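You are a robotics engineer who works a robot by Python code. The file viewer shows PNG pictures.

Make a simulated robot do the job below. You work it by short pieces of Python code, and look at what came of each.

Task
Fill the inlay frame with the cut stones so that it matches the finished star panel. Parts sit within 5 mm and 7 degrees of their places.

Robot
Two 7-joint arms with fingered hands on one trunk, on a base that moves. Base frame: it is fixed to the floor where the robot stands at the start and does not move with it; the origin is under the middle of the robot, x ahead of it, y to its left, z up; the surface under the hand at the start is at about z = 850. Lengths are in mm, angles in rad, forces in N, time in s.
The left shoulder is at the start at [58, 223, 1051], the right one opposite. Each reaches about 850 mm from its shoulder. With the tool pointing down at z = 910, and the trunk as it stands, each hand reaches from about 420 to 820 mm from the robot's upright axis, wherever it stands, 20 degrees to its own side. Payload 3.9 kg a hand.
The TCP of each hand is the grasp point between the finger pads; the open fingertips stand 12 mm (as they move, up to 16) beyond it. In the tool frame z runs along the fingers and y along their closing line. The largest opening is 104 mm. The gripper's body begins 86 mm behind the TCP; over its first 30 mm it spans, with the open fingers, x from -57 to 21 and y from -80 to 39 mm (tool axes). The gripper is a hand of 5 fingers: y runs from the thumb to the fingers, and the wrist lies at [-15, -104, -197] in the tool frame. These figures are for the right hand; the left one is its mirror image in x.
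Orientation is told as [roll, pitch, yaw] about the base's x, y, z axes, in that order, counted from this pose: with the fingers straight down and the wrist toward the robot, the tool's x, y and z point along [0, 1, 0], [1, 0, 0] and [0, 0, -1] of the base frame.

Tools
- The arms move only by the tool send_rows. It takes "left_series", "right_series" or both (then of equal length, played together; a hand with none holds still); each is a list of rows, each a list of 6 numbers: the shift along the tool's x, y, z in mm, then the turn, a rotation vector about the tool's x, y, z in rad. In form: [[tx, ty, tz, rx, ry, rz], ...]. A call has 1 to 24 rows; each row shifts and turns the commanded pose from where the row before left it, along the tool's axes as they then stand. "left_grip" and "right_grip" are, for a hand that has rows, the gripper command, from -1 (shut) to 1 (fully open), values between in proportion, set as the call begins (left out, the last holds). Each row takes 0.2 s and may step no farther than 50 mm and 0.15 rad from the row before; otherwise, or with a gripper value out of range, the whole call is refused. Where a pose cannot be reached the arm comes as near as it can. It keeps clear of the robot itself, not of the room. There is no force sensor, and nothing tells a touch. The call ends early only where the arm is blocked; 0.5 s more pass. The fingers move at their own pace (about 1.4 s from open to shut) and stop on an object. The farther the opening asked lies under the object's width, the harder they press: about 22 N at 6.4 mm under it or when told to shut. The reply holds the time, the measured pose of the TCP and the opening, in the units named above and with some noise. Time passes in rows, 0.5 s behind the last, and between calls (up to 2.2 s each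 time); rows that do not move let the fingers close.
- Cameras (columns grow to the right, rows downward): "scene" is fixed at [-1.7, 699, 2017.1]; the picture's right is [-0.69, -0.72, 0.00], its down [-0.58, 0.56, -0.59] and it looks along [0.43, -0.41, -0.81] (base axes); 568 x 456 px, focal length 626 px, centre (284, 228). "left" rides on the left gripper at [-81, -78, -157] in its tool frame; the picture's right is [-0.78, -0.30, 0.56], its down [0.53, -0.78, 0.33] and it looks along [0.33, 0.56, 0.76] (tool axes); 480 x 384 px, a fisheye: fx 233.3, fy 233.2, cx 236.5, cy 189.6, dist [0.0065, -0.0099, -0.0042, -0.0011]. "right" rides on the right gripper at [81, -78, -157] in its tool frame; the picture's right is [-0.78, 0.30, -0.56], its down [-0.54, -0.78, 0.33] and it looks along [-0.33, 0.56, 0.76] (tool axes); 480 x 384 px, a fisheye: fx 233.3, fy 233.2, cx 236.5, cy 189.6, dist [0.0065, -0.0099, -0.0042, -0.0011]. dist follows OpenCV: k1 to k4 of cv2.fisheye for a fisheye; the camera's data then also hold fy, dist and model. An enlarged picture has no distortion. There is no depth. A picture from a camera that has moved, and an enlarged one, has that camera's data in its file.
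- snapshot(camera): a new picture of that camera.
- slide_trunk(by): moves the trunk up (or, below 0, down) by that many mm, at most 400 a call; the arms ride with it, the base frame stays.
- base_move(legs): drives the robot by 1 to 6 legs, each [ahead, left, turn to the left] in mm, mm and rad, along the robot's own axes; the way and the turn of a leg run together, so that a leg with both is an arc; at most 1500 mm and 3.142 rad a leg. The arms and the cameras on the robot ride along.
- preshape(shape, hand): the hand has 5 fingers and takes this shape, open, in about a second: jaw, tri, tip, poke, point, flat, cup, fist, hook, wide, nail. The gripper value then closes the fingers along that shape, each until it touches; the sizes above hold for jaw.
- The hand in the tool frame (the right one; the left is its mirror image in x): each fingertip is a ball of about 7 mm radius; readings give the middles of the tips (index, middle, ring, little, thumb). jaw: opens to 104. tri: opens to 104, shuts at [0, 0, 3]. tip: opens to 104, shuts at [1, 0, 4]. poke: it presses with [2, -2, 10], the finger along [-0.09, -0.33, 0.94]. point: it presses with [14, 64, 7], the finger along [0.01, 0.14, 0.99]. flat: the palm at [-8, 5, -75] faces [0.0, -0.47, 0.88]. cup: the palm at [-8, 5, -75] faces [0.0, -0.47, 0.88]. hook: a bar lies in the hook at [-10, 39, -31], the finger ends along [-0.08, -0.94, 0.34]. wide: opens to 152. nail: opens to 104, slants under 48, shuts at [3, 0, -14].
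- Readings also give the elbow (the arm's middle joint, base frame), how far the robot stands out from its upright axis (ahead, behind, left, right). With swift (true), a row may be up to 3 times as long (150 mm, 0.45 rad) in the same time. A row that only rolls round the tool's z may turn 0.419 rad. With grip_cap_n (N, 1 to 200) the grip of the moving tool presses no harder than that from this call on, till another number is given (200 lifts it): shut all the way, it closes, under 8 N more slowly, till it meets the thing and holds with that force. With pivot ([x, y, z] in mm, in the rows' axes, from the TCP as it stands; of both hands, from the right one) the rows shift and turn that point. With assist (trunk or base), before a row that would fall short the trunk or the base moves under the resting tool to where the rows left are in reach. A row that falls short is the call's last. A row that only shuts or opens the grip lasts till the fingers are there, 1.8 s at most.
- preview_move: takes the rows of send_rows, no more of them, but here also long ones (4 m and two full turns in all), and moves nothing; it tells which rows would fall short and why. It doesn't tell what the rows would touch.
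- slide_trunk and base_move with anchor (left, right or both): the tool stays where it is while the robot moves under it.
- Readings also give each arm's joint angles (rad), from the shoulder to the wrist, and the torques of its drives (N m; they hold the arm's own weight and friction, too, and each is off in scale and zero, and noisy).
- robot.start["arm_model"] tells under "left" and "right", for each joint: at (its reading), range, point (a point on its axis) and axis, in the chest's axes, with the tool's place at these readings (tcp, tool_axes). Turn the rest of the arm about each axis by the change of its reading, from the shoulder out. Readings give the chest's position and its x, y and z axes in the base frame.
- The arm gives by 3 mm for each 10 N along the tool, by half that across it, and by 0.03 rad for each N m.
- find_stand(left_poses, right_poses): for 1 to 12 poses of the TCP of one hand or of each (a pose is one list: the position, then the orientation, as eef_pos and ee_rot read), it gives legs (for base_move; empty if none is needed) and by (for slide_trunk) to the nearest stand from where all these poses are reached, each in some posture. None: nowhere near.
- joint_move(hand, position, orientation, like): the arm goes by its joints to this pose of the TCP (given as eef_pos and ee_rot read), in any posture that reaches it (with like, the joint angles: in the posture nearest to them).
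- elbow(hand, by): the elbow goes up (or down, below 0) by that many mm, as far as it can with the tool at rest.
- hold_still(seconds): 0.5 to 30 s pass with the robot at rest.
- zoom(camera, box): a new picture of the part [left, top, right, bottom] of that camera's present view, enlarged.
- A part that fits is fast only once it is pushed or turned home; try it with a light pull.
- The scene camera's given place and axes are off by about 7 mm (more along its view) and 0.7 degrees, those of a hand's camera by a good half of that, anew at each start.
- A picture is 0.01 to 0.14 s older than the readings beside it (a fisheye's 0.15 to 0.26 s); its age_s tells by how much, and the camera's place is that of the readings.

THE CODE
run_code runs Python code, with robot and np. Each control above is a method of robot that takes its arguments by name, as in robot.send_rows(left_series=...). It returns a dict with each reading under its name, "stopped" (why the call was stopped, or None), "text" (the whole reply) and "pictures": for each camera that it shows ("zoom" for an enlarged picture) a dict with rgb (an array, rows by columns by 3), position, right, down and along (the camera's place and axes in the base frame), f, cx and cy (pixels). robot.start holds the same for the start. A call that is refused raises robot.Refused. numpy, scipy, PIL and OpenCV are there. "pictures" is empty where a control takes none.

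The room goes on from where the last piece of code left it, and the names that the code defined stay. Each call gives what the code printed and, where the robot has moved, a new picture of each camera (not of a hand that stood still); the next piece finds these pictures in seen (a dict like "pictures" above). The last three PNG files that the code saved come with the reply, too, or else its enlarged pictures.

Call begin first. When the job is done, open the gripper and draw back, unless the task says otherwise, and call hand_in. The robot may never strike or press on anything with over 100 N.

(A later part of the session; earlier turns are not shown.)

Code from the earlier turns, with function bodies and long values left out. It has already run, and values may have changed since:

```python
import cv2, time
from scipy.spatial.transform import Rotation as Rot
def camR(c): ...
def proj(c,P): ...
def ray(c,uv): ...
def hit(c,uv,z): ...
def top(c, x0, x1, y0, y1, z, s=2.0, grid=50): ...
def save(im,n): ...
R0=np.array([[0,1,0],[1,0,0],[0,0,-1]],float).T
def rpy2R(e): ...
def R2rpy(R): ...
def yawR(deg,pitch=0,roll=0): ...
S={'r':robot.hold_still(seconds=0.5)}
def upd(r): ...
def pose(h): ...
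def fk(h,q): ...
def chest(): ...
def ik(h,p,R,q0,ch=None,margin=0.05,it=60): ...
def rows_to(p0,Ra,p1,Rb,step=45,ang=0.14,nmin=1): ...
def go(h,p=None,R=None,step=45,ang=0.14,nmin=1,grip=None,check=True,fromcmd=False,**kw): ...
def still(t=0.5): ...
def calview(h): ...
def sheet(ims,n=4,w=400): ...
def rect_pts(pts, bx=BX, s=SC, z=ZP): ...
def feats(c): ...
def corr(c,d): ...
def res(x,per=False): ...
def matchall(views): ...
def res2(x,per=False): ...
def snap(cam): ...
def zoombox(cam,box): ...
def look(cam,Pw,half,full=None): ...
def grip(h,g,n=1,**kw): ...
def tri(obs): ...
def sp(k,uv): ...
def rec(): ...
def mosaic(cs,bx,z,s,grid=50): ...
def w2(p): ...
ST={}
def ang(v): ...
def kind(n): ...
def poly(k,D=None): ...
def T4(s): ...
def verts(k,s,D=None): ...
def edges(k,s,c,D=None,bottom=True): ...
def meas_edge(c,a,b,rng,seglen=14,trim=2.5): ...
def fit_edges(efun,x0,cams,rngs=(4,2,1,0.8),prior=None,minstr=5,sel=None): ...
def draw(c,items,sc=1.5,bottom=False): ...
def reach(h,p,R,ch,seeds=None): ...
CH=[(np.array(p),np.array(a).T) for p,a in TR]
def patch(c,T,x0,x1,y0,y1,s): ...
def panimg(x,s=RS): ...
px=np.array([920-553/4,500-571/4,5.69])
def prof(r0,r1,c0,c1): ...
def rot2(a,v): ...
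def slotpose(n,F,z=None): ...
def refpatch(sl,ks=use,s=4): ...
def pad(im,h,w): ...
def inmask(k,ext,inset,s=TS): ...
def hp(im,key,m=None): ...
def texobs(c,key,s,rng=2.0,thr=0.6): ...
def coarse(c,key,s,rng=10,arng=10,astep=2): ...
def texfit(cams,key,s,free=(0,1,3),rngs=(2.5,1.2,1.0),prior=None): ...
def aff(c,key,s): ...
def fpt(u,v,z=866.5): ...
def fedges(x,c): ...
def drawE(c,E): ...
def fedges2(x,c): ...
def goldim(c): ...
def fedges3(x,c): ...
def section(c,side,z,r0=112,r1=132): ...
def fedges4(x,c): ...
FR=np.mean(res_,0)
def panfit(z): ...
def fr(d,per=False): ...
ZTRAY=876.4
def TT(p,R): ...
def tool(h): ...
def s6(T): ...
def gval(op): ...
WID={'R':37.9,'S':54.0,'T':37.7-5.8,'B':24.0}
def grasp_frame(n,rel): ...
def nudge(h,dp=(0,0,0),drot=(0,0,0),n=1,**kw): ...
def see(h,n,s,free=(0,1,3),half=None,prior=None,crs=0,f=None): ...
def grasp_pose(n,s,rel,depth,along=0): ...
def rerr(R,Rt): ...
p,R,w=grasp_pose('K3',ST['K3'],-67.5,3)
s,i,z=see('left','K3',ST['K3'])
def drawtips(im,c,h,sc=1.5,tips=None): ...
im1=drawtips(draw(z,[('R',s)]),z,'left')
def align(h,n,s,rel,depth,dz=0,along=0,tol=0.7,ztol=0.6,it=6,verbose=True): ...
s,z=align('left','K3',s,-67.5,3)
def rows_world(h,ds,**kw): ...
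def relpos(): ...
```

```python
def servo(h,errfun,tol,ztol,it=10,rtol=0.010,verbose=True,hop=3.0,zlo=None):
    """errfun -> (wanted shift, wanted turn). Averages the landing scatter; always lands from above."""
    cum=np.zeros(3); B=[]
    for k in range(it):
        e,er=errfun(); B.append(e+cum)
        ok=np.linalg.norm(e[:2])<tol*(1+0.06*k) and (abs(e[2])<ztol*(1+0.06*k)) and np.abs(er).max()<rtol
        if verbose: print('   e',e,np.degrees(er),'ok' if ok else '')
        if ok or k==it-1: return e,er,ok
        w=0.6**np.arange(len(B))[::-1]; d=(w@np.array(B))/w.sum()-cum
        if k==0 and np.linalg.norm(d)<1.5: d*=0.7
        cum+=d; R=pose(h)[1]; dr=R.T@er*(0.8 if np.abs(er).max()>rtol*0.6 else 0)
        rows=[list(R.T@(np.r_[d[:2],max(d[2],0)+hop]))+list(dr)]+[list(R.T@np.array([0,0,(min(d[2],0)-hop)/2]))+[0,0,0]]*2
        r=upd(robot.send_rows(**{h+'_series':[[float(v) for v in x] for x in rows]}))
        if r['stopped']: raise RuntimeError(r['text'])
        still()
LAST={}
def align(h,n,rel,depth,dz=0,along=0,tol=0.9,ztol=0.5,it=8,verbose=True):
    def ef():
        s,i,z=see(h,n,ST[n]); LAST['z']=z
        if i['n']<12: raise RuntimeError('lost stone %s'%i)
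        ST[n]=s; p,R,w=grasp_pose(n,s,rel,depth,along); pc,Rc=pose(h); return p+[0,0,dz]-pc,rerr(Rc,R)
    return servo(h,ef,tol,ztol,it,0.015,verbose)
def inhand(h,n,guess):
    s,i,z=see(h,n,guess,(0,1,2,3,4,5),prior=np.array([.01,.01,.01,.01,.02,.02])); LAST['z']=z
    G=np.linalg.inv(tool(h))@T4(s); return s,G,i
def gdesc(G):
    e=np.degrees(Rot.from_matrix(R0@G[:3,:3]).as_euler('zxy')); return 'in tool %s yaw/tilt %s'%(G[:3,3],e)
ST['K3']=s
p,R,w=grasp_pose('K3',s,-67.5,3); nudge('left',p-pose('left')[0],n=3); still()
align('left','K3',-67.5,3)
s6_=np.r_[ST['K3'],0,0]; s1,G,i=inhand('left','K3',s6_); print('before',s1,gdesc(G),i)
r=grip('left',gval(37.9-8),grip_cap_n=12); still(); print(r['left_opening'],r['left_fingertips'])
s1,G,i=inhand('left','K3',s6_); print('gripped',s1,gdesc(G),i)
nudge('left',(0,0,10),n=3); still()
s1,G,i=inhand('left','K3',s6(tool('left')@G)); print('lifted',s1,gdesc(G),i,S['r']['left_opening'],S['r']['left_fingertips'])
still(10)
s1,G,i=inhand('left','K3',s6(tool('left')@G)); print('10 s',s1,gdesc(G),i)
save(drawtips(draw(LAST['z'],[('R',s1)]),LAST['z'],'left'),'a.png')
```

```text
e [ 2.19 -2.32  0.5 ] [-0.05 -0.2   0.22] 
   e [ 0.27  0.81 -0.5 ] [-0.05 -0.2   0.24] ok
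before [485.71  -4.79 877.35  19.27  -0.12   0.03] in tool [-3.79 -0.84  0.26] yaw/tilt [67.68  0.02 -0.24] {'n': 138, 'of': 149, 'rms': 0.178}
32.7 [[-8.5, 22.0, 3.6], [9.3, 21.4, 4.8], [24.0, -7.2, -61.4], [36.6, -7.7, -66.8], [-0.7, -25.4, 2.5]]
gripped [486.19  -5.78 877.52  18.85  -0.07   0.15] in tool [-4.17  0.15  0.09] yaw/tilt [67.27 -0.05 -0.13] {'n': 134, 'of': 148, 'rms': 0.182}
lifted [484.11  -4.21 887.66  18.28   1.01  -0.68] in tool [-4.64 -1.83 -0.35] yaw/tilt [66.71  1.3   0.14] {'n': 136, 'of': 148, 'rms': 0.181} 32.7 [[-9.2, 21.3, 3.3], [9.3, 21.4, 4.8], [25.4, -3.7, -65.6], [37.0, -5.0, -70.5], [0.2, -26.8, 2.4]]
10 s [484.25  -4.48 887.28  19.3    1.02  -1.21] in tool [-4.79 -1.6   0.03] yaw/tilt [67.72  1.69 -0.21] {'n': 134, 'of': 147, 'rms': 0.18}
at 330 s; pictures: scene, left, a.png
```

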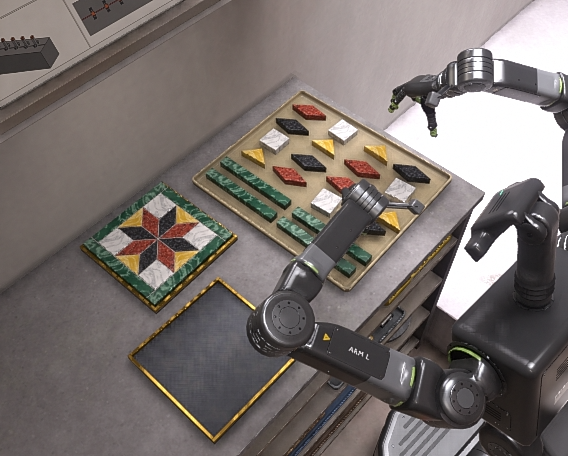

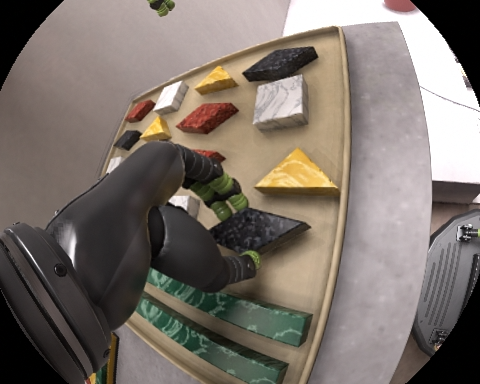

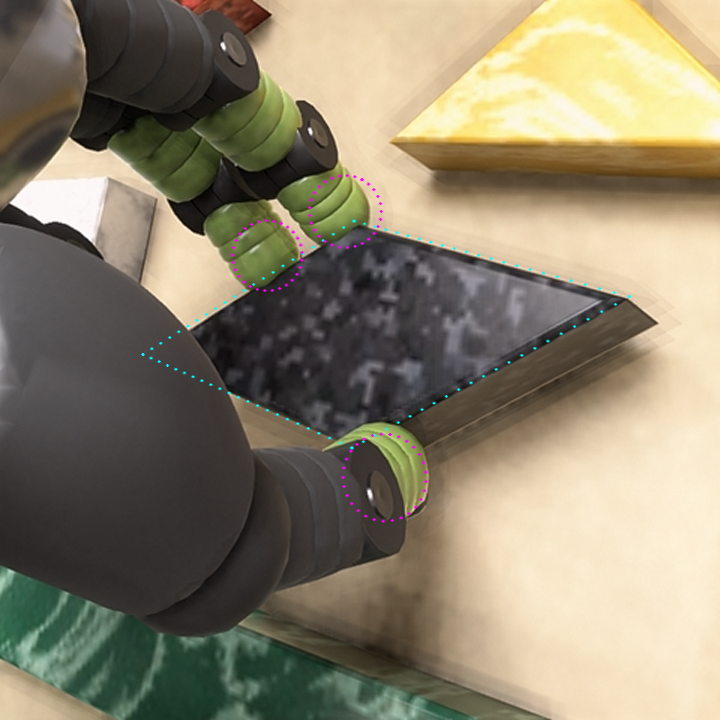

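```python
r=grip('left',gval(37.9-8),n=3,grip_cap_n=4); still(); print(r['left_opening'],r['left_fingertips'])
s1,G,i=inhand('left','K3',s6(tool('left')@G)); print('4 N',s1,gdesc(G),i)
still(3)
s1,G,i=inhand('left','K3',s6(tool('left')@G)); print('4 N',s1,gdesc(G),i)
r=grip('left',gval(37.9+6)); still(); print(r['left_opening'],r['left_fingertips'])
s2,i,z=see('left','K3',np.r_[s1[:2],ZTRAY,s1[3]],crs=4); print('dropped',s2,i,s2-s1[:4]); ST['K3']=s2
print(see('left','K3',s2,(0,1,2,3))[:2])
save(drawtips(draw(z,[('R',s2)]),z,'left'),'a.png')
```

```text
32.6 [[-9.5, 23.2, 5.0], [9.4, 23.9, 3.9], [25.5, -5.0, -63.9], [36.7, -6.1, -68.6], [0.2, -26.8, 2.4]]
4 N [484.16  -4.54 887.3   18.3    2.49  -1.15] in tool [-4.9  -1.62  0.02] yaw/tilt [66.77  2.63  0.92] {'n': 129, 'of': 147, 'rms': 0.173}
4 N [484.06  -4.62 887.34  18.52   2.47  -1.12] in tool [-5.03 -1.63 -0.03] yaw/tilt [66.99  2.59  0.93] {'n': 131, 'of': 148, 'rms': 0.176}
43.4 [[-9.3, 28.9, 2.9], [9.0, 29.3, 4.4], [24.7, -6.3, -58.8], [36.8, -8.9, -62.4], [-0.2, -30.6, 3.3]]
dropped [485.96  -1.83 876.4   20.53] {'n': 140, 'of': 155, 'rms': 0.172} [  1.9    2.8  -10.94   2.01]
(array([485.58,  -1.81, 877.08,  20.5 ]), {'n': 140, 'of': 154, 'rms': 0.17})
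at 336 s; pictures: scene, left, a.png
```

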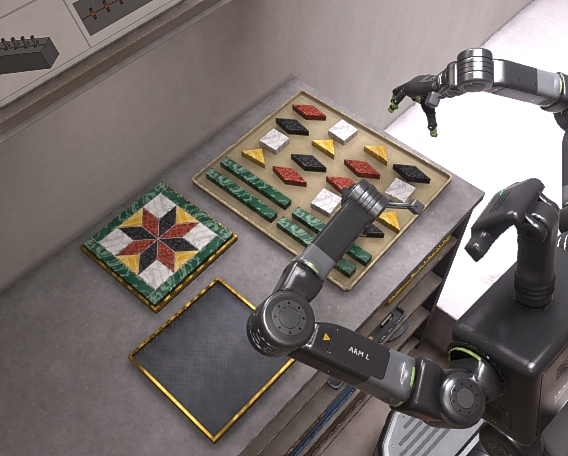

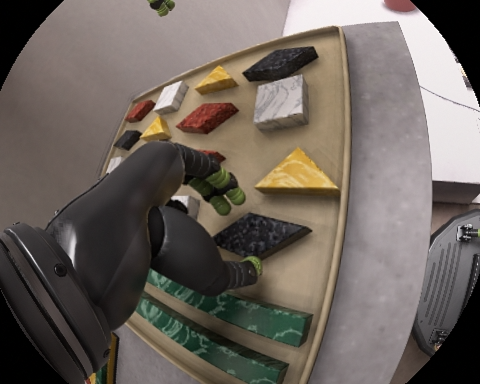

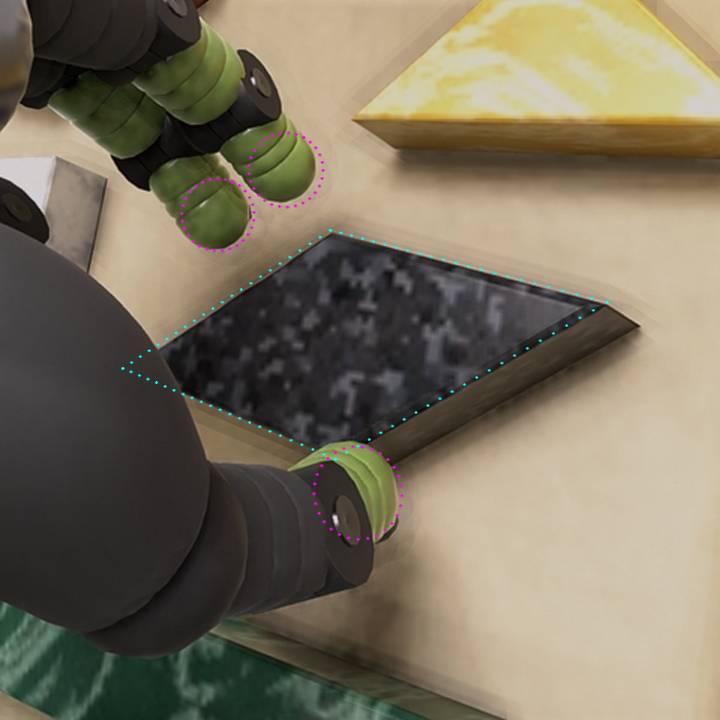

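```python
nudge('left',(0,0,15),n=2); r=grip('left',gval(12),grip_cap_n=12); still(); print(r['left_opening'],r['left_fingertips'])
s=ST['K3']
go('left',np.r_[s[:2],ZTRAY+11.2+5],yawR(s[3]-67.5)); still()
s0,i,z=see('left','K3',s); print(s0,i,pose('left')[0])
for k in range(4):
    nudge('left',(0,0,-2)); still(); s1,i,z=see('left','K3',s0); print('press',pose('left')[0],s1,i['n'],[S['r']['left_fingertips'][j] for j in (0,1,4)],S['r']['left_joint torques'])
save(drawtips(draw(z,[('R',s1)]),z,'left'),'a.png')
```

```text
10.9 [[-8.2, 8.3, 2.0], [8.3, 7.8, 0.6], [24.6, -6.5, -58.5], [36.6, -8.2, -64.5], [-1.0, -2.8, -0.2]]
[486.79  -1.02 876.4   20.42] {'n': 64, 'of': 77, 'rms': 0.175} [487.1  -2.8 894.4]
press [485.8  -2.7 890.4] [487.7   -1.74 876.4   20.48] 58 [[-8.7, 13.1, 4.0], [8.8, 13.0, 2.9], [0.1, -13.8, 3.0]] [12.19, -0.2, 7.03, -1.51, -0.48, 0.44, -0.13]
press [487.   -3.1 888.8] [487.46  -1.05 876.4   20.57] 59 [[-8.7, 13.1, 4.0], [8.8, 13.0, 2.9], [0.1, -13.8, 3.0]] [11.97, -0.85, 7.28, -1.71, -0.4, 0.45, -0.12]
press [487.1  -3.1 888.6] [487.41  -1.11 876.4   20.54] 57 [[-8.7, 13.1, 4.0], [8.8, 13.0, 2.9], [0.1, -13.8, 3.0]] [11.57, -1.06, 6.22, -1.71, -0.36, 0.3, -0.16]
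press [487.5  -4.9 885.9] [486.79  -1.02 876.4   20.42] 0 [[-8.6, 8.7, 3.5], [8.9, 6.5, 1.6], [-1.5, -4.0, 0.5]] [10.74, 0.07, 5.81, -0.02, -0.18, 0.08, -0.04]
at 344 s; pictures: scene, left, a.png
```

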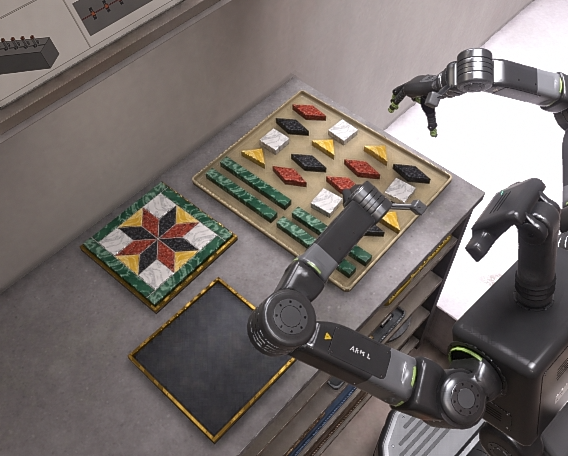

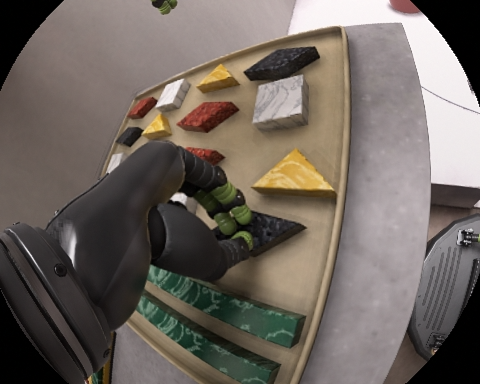

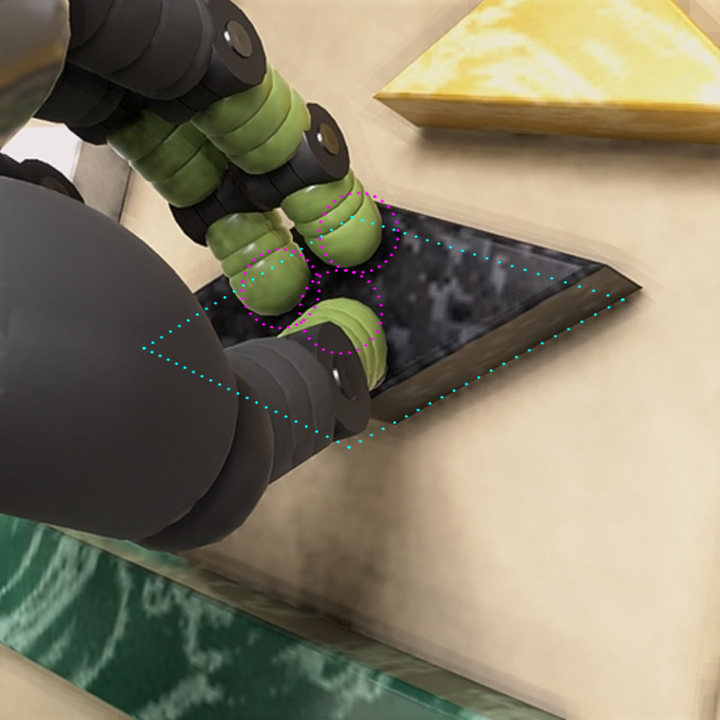

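```python
def tips(h): return [S['r'][h+'_fingertips'][j] for j in (0,1,4)]
nudge('left',(0,0,12),n=2); still(); print(tips('left'),S['r']['left_opening'])
s,i,z=see('left','K3',s0,crs=8); print(s,i); ST['K3']=s
r=grip('left',-1,grip_cap_n=15); still(1); print(r['left_opening'],tips('left'))
go('left',np.r_[s[:2],ZTRAY+11.2+3],yawR(s[3]-67.5)); still()
s0,i,z=see('left','K3',s); print(s0,i,pose('left')[0],tips('left'),S['r']['left_joint torques'])
im0=drawtips(draw(z,[('R',s0)]),z,'left')
for k in range(4):
    nudge('left',(0,0,-1.5)); still(); s1,i,z=see('left','K3',s0); print('press',pose('left')[0],s1,i['n'],tips('left'),S['r']['left_joint torques'])
save(np.hstack([im0,drawtips(draw(z,[('R',s1)]),z,'left')]),'a.png')
```

```text
[[-8.5, 12.1, 4.2], [9.0, 12.7, 4.0], [0.1, -13.9, 3.4]] 13.1
[488.64  -5.45 876.4   21.17] {'n': 81, 'of': 88, 'rms': 0.166}
0.2 [[-8.7, 4.0, 3.1], [8.9, 3.6, 3.3], [-0.1, -0.7, 1.6]]
[489.04  -5.04 876.4   21.53] {'n': 48, 'of': 51, 'rms': 0.168} [488.8  -4.7 890.4] [[-8.7, 4.0, 3.1], [8.9, 3.6, 3.3], [-0.1, -0.7, 1.6]] [12.04, -0.33, 7.13, -1.65, -0.51, 0.5, -0.09]
press [488.7  -5.7 889.3] [488.31  -4.67 876.4   21.73] 47 [[-8.7, 4.0, 3.1], [8.9, 3.6, 3.3], [-0.1, -0.7, 1.6]] [12.53, -0.69, 7.05, -1.21, -0.55, 0.44, -0.16]
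press [488.4  -5.4 888.1] [489.07  -3.92 876.4   21.66] 45 [[-8.7, 4.0, 3.1], [8.9, 3.6, 3.3], [-0.1, -0.7, 1.6]] [12.89, -0.38, 7.06, -1.67, -0.48, 0.45, -0.1]
press [488.   -5.  887.7] [489.11  -4.03 876.4   21.46] 46 [[-8.7, 4.0, 3.1], [8.9, 3.6, 3.3], [-0.1, -0.7, 1.6]] [11.73, -0.05, 6.57, -1.55, -0.32, 0.21, -0.17]
press [488.2  -5.6 887. ] [491.13  -3.85 876.4   21.44] 48 [[-8.7, 4.0, 3.1], [8.9, 3.6, 3.3], [-0.1, -0.7, 1.6]] [11.28, -0.2, 5.51, -0.73, -0.26, 0.02, -0.15]
at 353 s; pictures: scene, left, a.png
```

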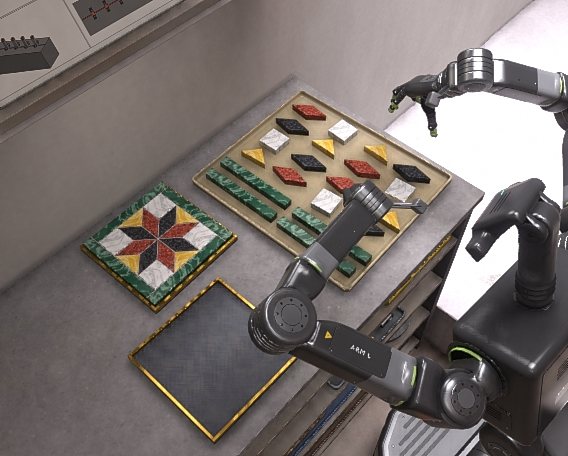

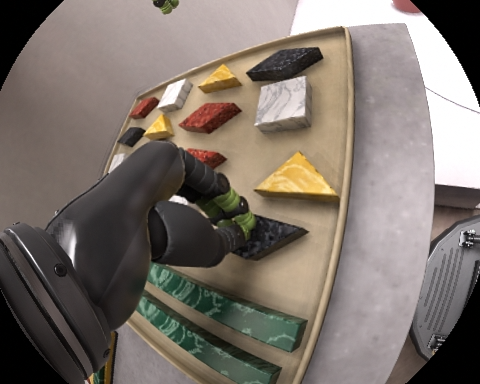

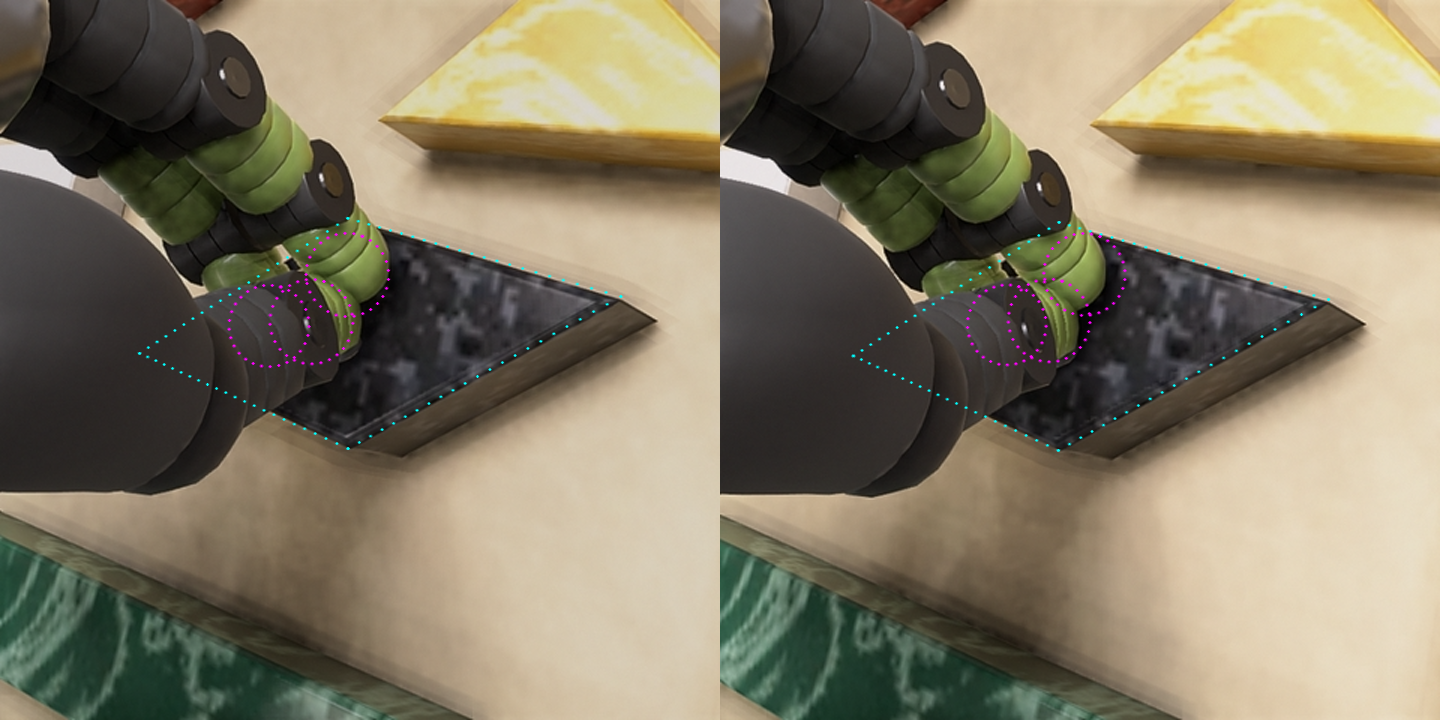

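```python
s=s1
for d,a in [((0,6,0),0),((6,0,0),0),((0,0,0),5),((0,0,0),-5),((-3,0,0),0),((0,-2,0),0),((0,2,0),0)]:
    pa=pose('left')[0]; nudge('left',d,(0,0,np.radians(a)),n=3); still()
    s2,i,z=see('left','K3',s+np.r_[d,a]*0.7,crs=5); print(d,a,'hand',pose('left')[0]-pa,'stone',s2-s,i['n'],S['r']['left_joint torques'][5]); s=s2
nudge('left',(0,0,8),n=4); still(); s2,i,z=see('left','K3',s,crs=4); print('after lift',s2-s,i); ST['K3']=s2
save(drawtips(draw(z,[('R',s2)]),z,'left'),'a.png')
```

```text
(0, 6, 0) 0 hand [0.6 4.6 0.8] stone [-1.73  0.03  0.   -0.13] 42 -0.53
(6, 0, 0) 0 hand [ 4.1  1.2 -1.1] stone [-0.81 -0.66  0.   -0.12] 61 0.21
(0, 0, 0) 5 hand [-0.2  0.   0. ] stone [-0.76  0.27  0.   -0.11] 63 0.16
(0, 0, 0) -5 hand [ 2.4 -0.3  0.8] stone [ 1.06  2.2   0.   -0.05] 70 -0.17
(-3, 0, 0) 0 hand [-2.7 -0.5 -1.6] stone [ 0.88 -1.92  0.    0.13] 63 -0.24
(0, -2, 0) 0 hand [-0.5 -0.4  1.7] stone [-0.13 -1.01  0.    0.02] 62 0.31
(0, 2, 0) 0 hand [0.  0.5 0.1] stone [-0.94  1.42  0.    0.12] 65 -0.27
after lift [-0.23  0.52  0.   -0.16] {'n': 71, 'of': 74, 'rms': 0.173}
at 364 s; pictures: scene, left, a.png
```

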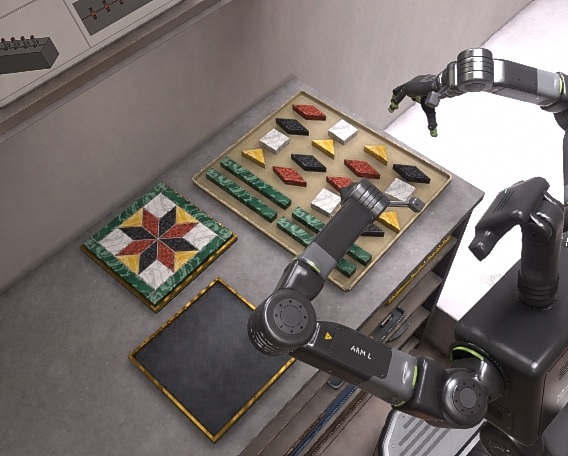

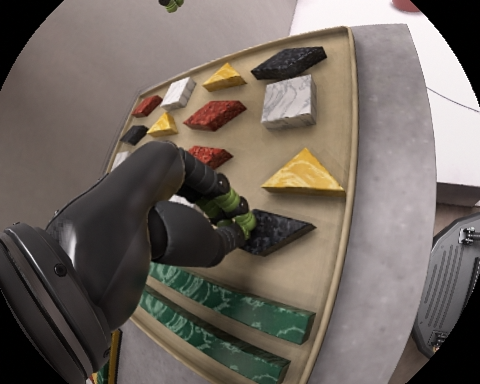

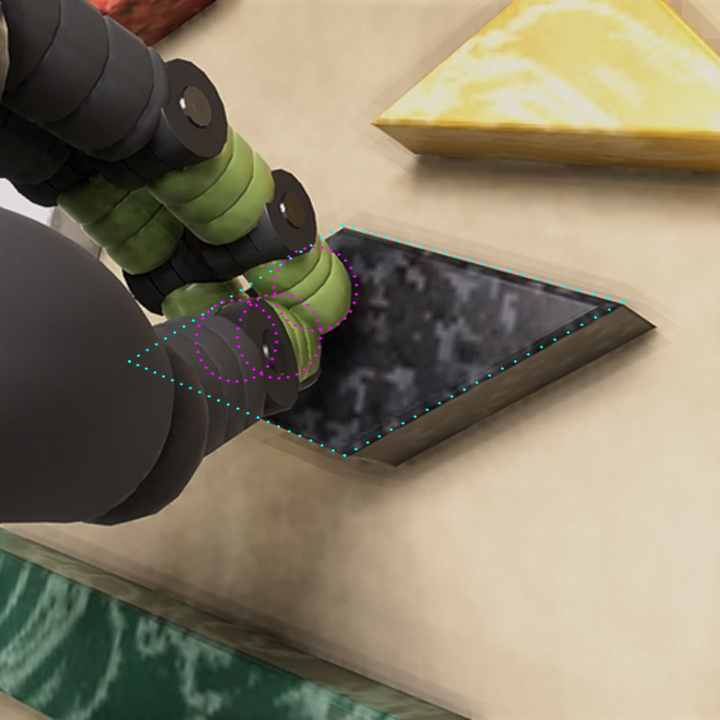

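```python
nudge('left',(0,0,25),n=2)
upd(robot.preshape(shape='tip',hand='left'))
X0={'v':0.0}
def grasp_frame(n,rel):
    k=kind(n); rel=(rel+180)%360-180; tx=rot2(rel+90,(1,0)); ty=rot2(rel,(1,0))
    if k=='R':
        if S['r'][X0.get('h','left')+'_shape']=='tip': return tx*X0['v'],37.9
        q=poly('R'); on=q[q@ty>18]; x0=4.3*np.sign((on@tx).sum()); return tx*(x0-0.2),37.9
    if k=='T':
        if abs(rel)<1: return np.array([(25.12+1.2-12.56-7)/2,0]),31.9
        return np.array([(25.12-12.56)/2,0]),37.7
    return np.zeros(2),WID[k]
def tips(h): return [S['r'][h+'_fingertips'][j] for j in ((0,4) if S['r'][h+'_shape']=='tip' else (0,1,4))]
p,R,w=grasp_pose('K3',ST['K3'],-67.5,3)
go('left',p+[0,0,22],R,grip=gval(w+13),grip_cap_n=8); still(1.0); print(tips('left'))
align('left','K3',-67.5,3,dz=22,tol=1.5,ztol=2)
nudge('left',(0,0,-22),n=3); still()
align('left','K3',-67.5,3)
s6_=np.r_[ST['K3'],0,0]; s1,G,i=inhand('left','K3',s6_); print('before',s1,gdesc(G),i)
r=grip('left',gval(37.9-8),grip_cap_n=8); still(); print(r['left_opening'],tips('left'))
s1,G,i=inhand('left','K3',s6_); print('gripped',s1,gdesc(G),i)
nudge('left',(0,0,10),n=3); still()
s1,G,i=inhand('left','K3',s6(tool('left')@G)); print('lifted',s1,gdesc(G),i,S['r']['left_opening'],tips('left'))
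still(10)
s1,G,i=inhand('left','K3',s6(tool('left')@G)); print('10 s',s1,gdesc(G),i)
save(drawtips(draw(LAST['z'],[('R',s1)]),LAST['z'],'left',tips=tips('left')),'a.png')
```

```text
[[-0.1, 31.6, 4.4], [-0.2, -34.6, 3.1]]
   e [-0.49 -0.21 -0.9 ] [-0.16  0.25 -0.09] ok
   e [-0.98 -1.46 -1.6 ] [-0.36  0.13 -0.11] 
   e [-1.39 -0.5   0.5 ] [-0.24  0.17 -0.  ] 
   e [ 2.1   0.45 -0.1 ] [-0.24  0.17 -0.05] 
   e [-0.61 -1.42 -0.2 ] [-0.24  0.17  0.05] 
   e [ 1.68 -0.58  0.2 ] [-0.2   0.13 -0.  ] 
   e [0.97 0.92 0.1 ] [-0.2   0.13 -0.04] 
   e [ 0.24  0.33 -0.4 ] [-0.32  0.09 -0.07] ok
before [488.74  -4.21 878.13  21.01  -0.28   0.13] in tool [-0.42 -0.94 -0.63] yaw/tilt [67.37 -0.58 -0.28] {'n': 128, 'of': 141, 'rms': 0.176}
36.2 [[0.1, 23.2, 3.0], [0.2, -25.3, 3.2]]
gripped [488.71  -4.27 878.34  21.22  -0.48   0.13] in tool [-0.56 -0.85 -1.04] yaw/tilt [67.69 -0.77 -0.38] {'n': 121, 'of': 138, 'rms': 0.171}
lifted [486.82  -3.71 887.12  20.36  -0.3   -0.19] in tool [-1.52 -1.85 -2.23] yaw/tilt [66.83 -0.42 -0.46] {'n': 123, 'of': 134, 'rms': 0.174} 35.7 [[0.1, 23.2, 3.0], [0.2, -25.3, 3.2]]
10 s [486.91  -3.97 886.96  20.98  -0.37  -0.26] in tool [-1.63 -1.6  -2.16] yaw/tilt [67.45 -0.41 -0.56] {'n': 124, 'of': 139, 'rms': 0.168}
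at 392 s; pictures: scene, left, a.png
```

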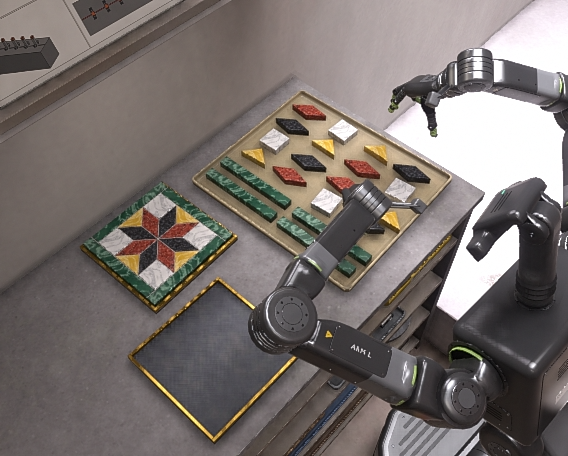

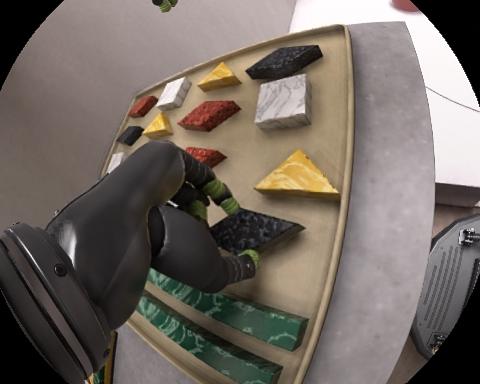

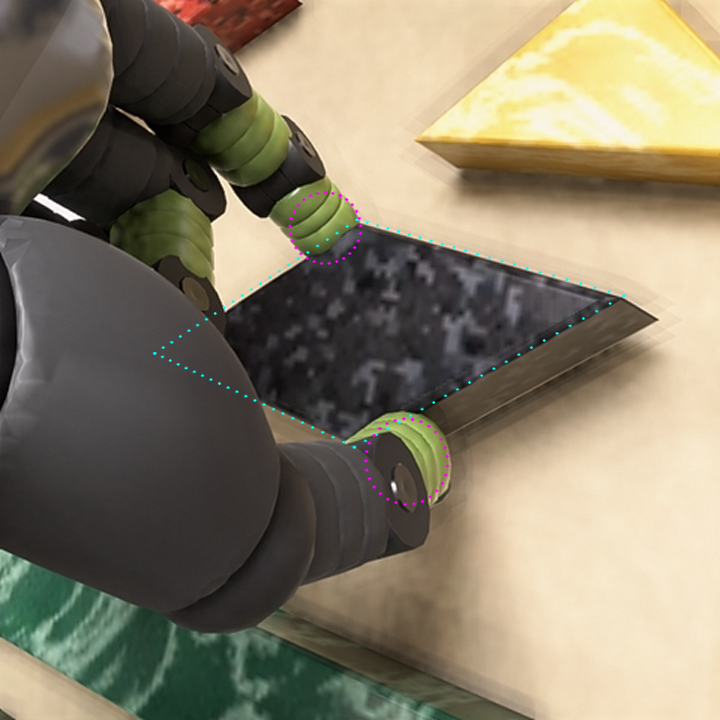

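```python
ZTRAY=877.0
r=grip('left',gval(37.9+6)); still(); print(r['left_opening'],tips('left'))
s2,i,z=see('left','K3',np.r_[s1[:2],878,s1[3]],(0,1,2,3),crs=4); print('dropped',s2,i,s2-s1[:4], 'tool',pose('left')[1].T@(s2-s1[:4])[:3]); ST['K3']=np.r_[s2[:2],ZTRAY,s2[3]]
for rep in range(2):
    nudge('left',(0,0,6),n=1,left_grip=gval(37.9+13)); still()
    p,R,w=grasp_pose('K3',ST['K3'],-67.5,2.5); nudge('left',p-pose('left')[0],n=3); still()
    align('left','K3',-67.5,2.5,tol=1.2,verbose=False)
    s1,G,i=inhand('left','K3',np.r_[ST['K3'],0,0]); print('before',s1,gdesc(G))
    grip('left',gval(37.9-8),grip_cap_n=5); still()
    nudge('left',(0,0,9),n=3); still()
    s1,G,i=inhand('left','K3',s6(tool('left')@G)); print('lifted',s1,gdesc(G),i,tips('left'))
    r=grip('left',gval(37.9+6)); still()
    s2,i,z=see('left','K3',np.r_[s1[:2],877,s1[3]],(0,1,2,3),crs=4); print('dropped',s2-s1[:4], 'tool',pose('left')[1].T@(s2-s1[:4])[:3]); ST['K3']=np.r_[s2[:2],ZTRAY,s2[3]]
```

```text
44.2 [[0.6, 28.5, 4.8], [0.9, -29.8, 2.6]]
dropped [487.05  -2.75 877.58  20.85] {'n': 139, 'of': 151, 'rms': 0.173} [ 0.15  1.23 -9.38 -0.13] tool [ 0.9  -0.77  9.39]
before [490.42  -2.64 876.94  20.92  -0.22  -0.03] in tool [1.32 0.08 1.67] yaw/tilt [67.45 -0.42 -0.29]
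lifted [490.71  -2.97 885.65  21.29  -0.26  -0.26] in tool [ 0.99 -0.75  1.66] yaw/tilt [67.76 -0.28 -0.48] {'n': 125, 'of': 140, 'rms': 0.176} [[-0.4, 22.6, 4.3], [0.4, -26.3, 2.6]]
dropped [ 0.39 -1.87 -8.4  -0.42] tool [-1.05  1.64  8.39]
before [490.59  -5.36 876.79  20.72  -0.05  -0.03] in tool [0.47 0.94 1.21] yaw/tilt [67.13 -0.36 -0.17]
lifted [488.97  -7.12 886.35  20.78   0.55   0.34] in tool [-1.5   0.96  0.54] yaw/tilt [67.3  -0.15  0.52] {'n': 128, 'of': 139, 'rms': 0.175} [[-1.0, 23.1, 4.3], [-0.8, -26.1, 2.7]]
dropped [ 0.3   3.56 -9.03  0.26] tool [ 2.62 -2.36  9.05]
at 416 s; pictures: scene, left, 846_zoom.png, 852_zoom.png, 856_zoom.png
```

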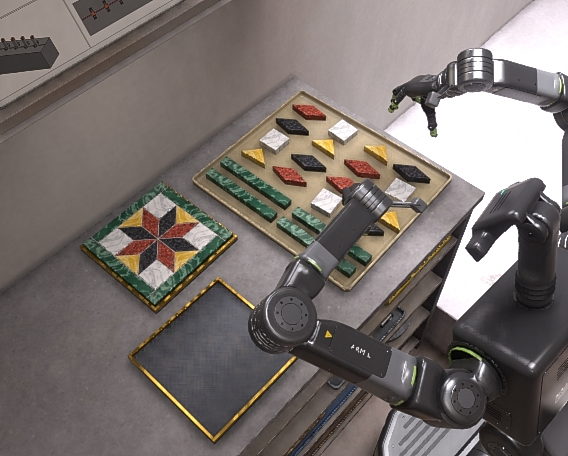

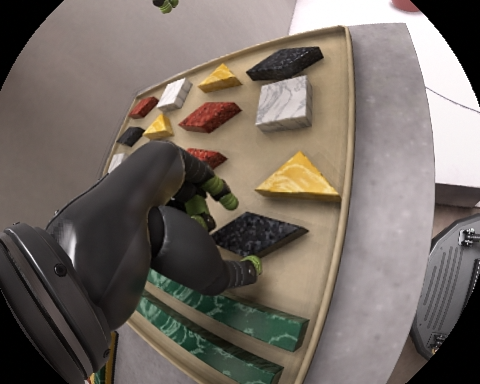

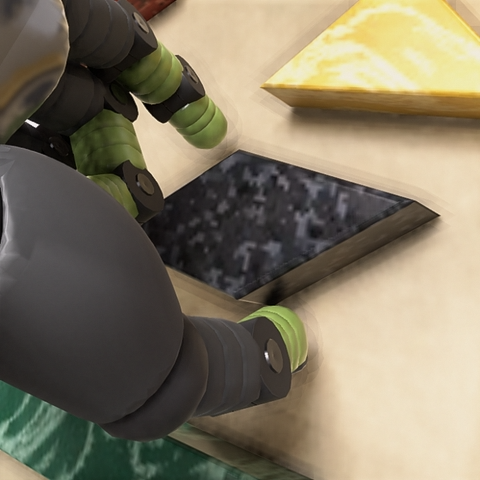

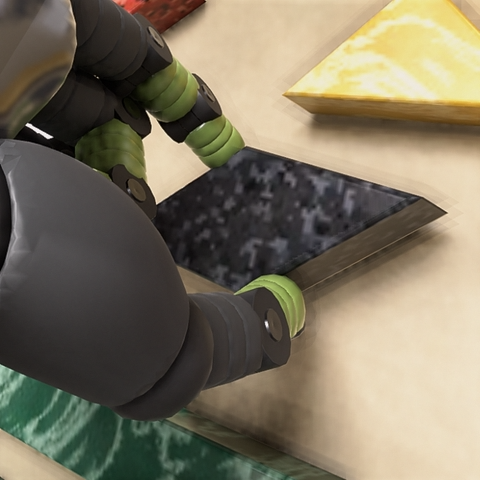

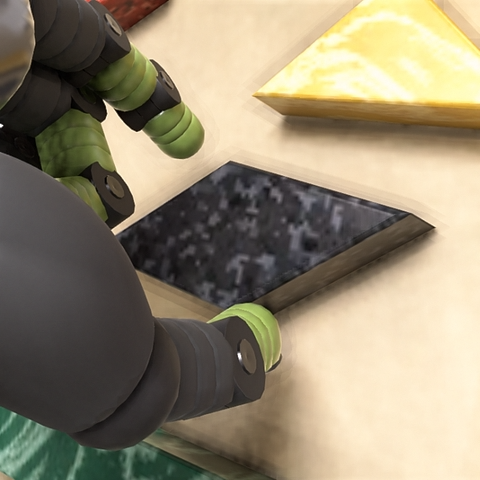

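```python
nudge('left',(0,0,60),n=3); still()
q0=S['r']['left_joint angles']; print(q0,S['r']['chest position'])
PL=[('Ks0',-67.5),('Rs1',-67.5),('Ks2',-67.5),('Rs3',-67.5),('Ks4',112.5),('Rs5',112.5),('Ks6',112.5),('Rs7',67.5),('Ss0',0),('Ss1',-90),('Ss2',180),('Ss3',90),('Ts0',180),('Ts1',0),('Ts2',0),('Ts3',0),('Ts3',180),('Bs0',90),('Bs1',-90),('Bs2',-90),('Bs3',-90),('Bs3',90)]
p0,Ra=pose('left')
for sl,rel in PL:
    s=slotpose(sl,FR); yw=(s[3]+rel+180)%360-180; tp=np.r_[s[:2],877]
    rows=rows_to(p0,Ra,np.r_[s[:2],940],yawR(yw),60,0.2)+[[0,0,63,0,0,0]]
    t=robot.preview_move(left_series=rows)['text'].split('\n')[0]
    qs=[reach('left',tp,yawR(yw),ch) for ch in CH[:3]]
    print(sl,round(yw),t[:160],[None if q is None else q[4:].round(1).tolist() for q in qs])
```

```text
[2.409, 0.531, -1.625, 1.88, 1.723, -1.098, 0.62] [56.7, -0.9, 976.1]
Ks0 -41 every row is in reach [[1.8, -1.2, -0.7], [1.8, -1.4, -0.6], [1.8, -1.5, -0.6]]
Rs1 4 every row is in reach [[1.3, -1.0, 0.4], [1.4, -1.2, 0.3], [1.5, -1.4, 0.3]]
Ks2 49 every row is in reach [[0.9, -1.5, 1.4], [1.0, -1.7, 1.3], [1.1, -1.8, 1.2]]
Rs3 94 left hand would fall short: row 13 (row 13: joint 1, 6 at its end (1 is at the shoulder); short by 26.0 mm and 0.122 rad; another posture of the arm reaches the [[1.2, -1.9, 2.2], [1.3, -1.9, 2.2], None]
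Ks4 -41 every row is in reach [[1.9, -1.1, -0.5], [2.0, -1.2, -0.5], [2.0, -1.4, -0.4]]
Rs5 4 every row is in reach [[1.2, -1.2, 0.7], [1.3, -1.3, 0.7], [1.4, -1.5, 0.7]]
Ks6 49 every row is in reach [[0.9, -1.7, 1.5], [1.0, -1.9, 1.5], [1.1, -2.0, 1.5]]
Rs7 49 every row is in reach [[0.9, -1.6, 1.4], [0.9, -1.8, 1.4], [1.0, -1.9, 1.3]]
Ss0 4 every row is in reach [[1.3, -1.1, 0.2], [1.4, -1.2, 0.2], [1.4, -1.4, 0.2]]
Ss1 4 every row is in reach [[1.5, -0.9, 0.3], [1.6, -1.1, 0.3], [1.7, -1.3, 0.2]]
Ss2 4 every row is in reach [[1.2, -1.2, 0.8], [1.3, -1.3, 0.8], [1.5, -1.5, 0.7]]
Ss3 4 every row is in reach [[1.1, -1.2, 0.7], [1.2, -1.4, 0.6], [1.3, -1.5, 0.6]]
Ts0 4 every row is in reach [[1.2, -1.1, 0.4], [1.3, -1.3, 0.4], [1.3, -1.5, 0.4]]
Ts1 -86 every row is in reach [[1.9, -1.9, -1.7], [1.9, -2.0, -1.6], [2.2, -2.0, -1.5]]
Ts2 4 every row is in reach [[1.3, -1.0, 0.6], [1.5, -1.1, 0.5], [1.6, -1.4, 0.5]]
Ts3 94 every row is in reach [[1.4, -1.9, 2.4], [1.5, -2.0, 2.4], [1.7, -1.9, 2.4]]
Ts3 -86 every row is in reach [[2.0, -1.6, -1.2], [2.0, -1.7, -1.1], [2.1, -1.8, -1.0]]
Bs0 4 every row is in reach [[1.2, -1.2, 0.4], [1.2, -1.3, 0.4], [1.3, -1.5, 0.4]]
Bs1 -86 every row is in reach [[1.8, -1.9, -1.8], [2.0, -2.0, -1.7], [2.3, -2.0, -1.7]]
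Bs2 4 every row is in reach [[1.3, -0.9, 0.5], [1.5, -1.1, 0.5], [1.7, -1.3, 0.4]]
Bs3 94 every row is in reach [[1.4, -1.9, 2.5], [1.6, -1.9, 2.5], [1.8, -1.9, 2.5]]
Bs3 -86 every row is in reach [[2.0, -1.5, -1.1], [2.0, -1.6, -1.0], [2.1, -1.7, -0.9]]
at 417 s; pictures: scene, left
```

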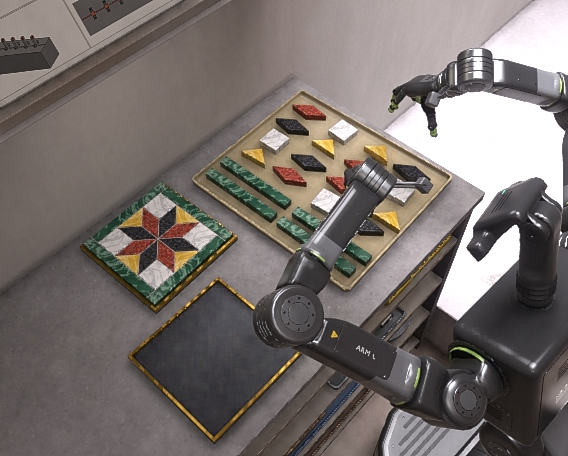

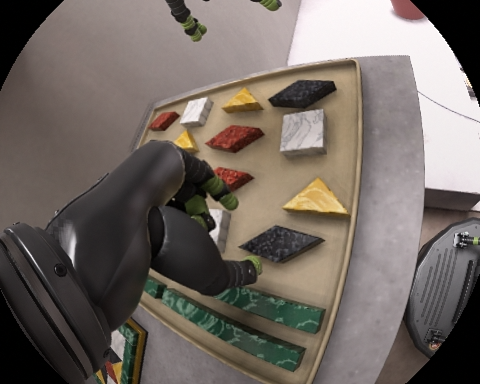

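```python
nudge('left',(0,0,40),n=2)
upd(robot.slide_trunk(by=60)); print(S['r']['chest position'],S['r']['left_eef_pos'],S['r']['right_eef_pos'])
go('left',(560,-20,980),yawR(-45)); still()
def scene_frame(show=False):
    sc=snap('scene'); zs=[look('scene',fpt(u,v),75,sc) for u,v in [(65,65),(65,-65),(-65,-65),(-65,65)]]
    x,info=fit_edges(fedges4,FR,[goldim(z) for z in zs],(2.5,1.2,1),minstr=15)
    per={}
    for m,r in zip(info['M'],info['r']): per.setdefault(m[1][0]+str(m[1][2]),[]).append(r)
    print('frame in scene',x,info['n'],info['inl'],{k:(len(v),round(float(np.median(v)),2)) for k,v in per.items()})
    if show: save(sheet([drawE(c,fedges4(x,c)) for c in zs],2,568),'a.png')
    return x
FS=scene_frame(True)
sz2=look('scene',(781,357,876),130)
for sl in ['Ks0','Rs3','Ks4','Rs7']: print(sl,texfit([sz2],sl,slotpose(sl,px))[0]-slotpose(sl,px))
x,info=fit_edges(fedges4,px,[goldim(look('scene',np.r_[px[:2]+rot2(px[2],(u,v)),867],75)) for u,v in [(65,65),(65,-65),(-65,-65),(-65,65)]],(1.5,1),minstr=15); print('panel rim',x,px,info['n'],info['inl'])
```

```text
[27.2, -0.3, 1044.4] [492.2, -5.0, 1046.4] [559.6, -232.8, 1056.1]
frame in scene [484.38 437.54   3.71] 62 35 {'o0': (17, 0.14), 'i1': (14, 0.69), 'o3': (17, 0.09), 'i2': (14, 0.56)}
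Ks0 [-0.02 -0.07  0.    0.08]
Rs3 [-0.01 -0.04  0.    0.  ]
Ks4 [ 0.   -0.02  0.    0.01]
Rs7 [ 0.01 -0.06  0.    0.06]
panel rim [782.36 357.39   5.83] [782.32 357.41   5.69] 53 52
at 421 s; pictures: scene, right, left, a.png
```

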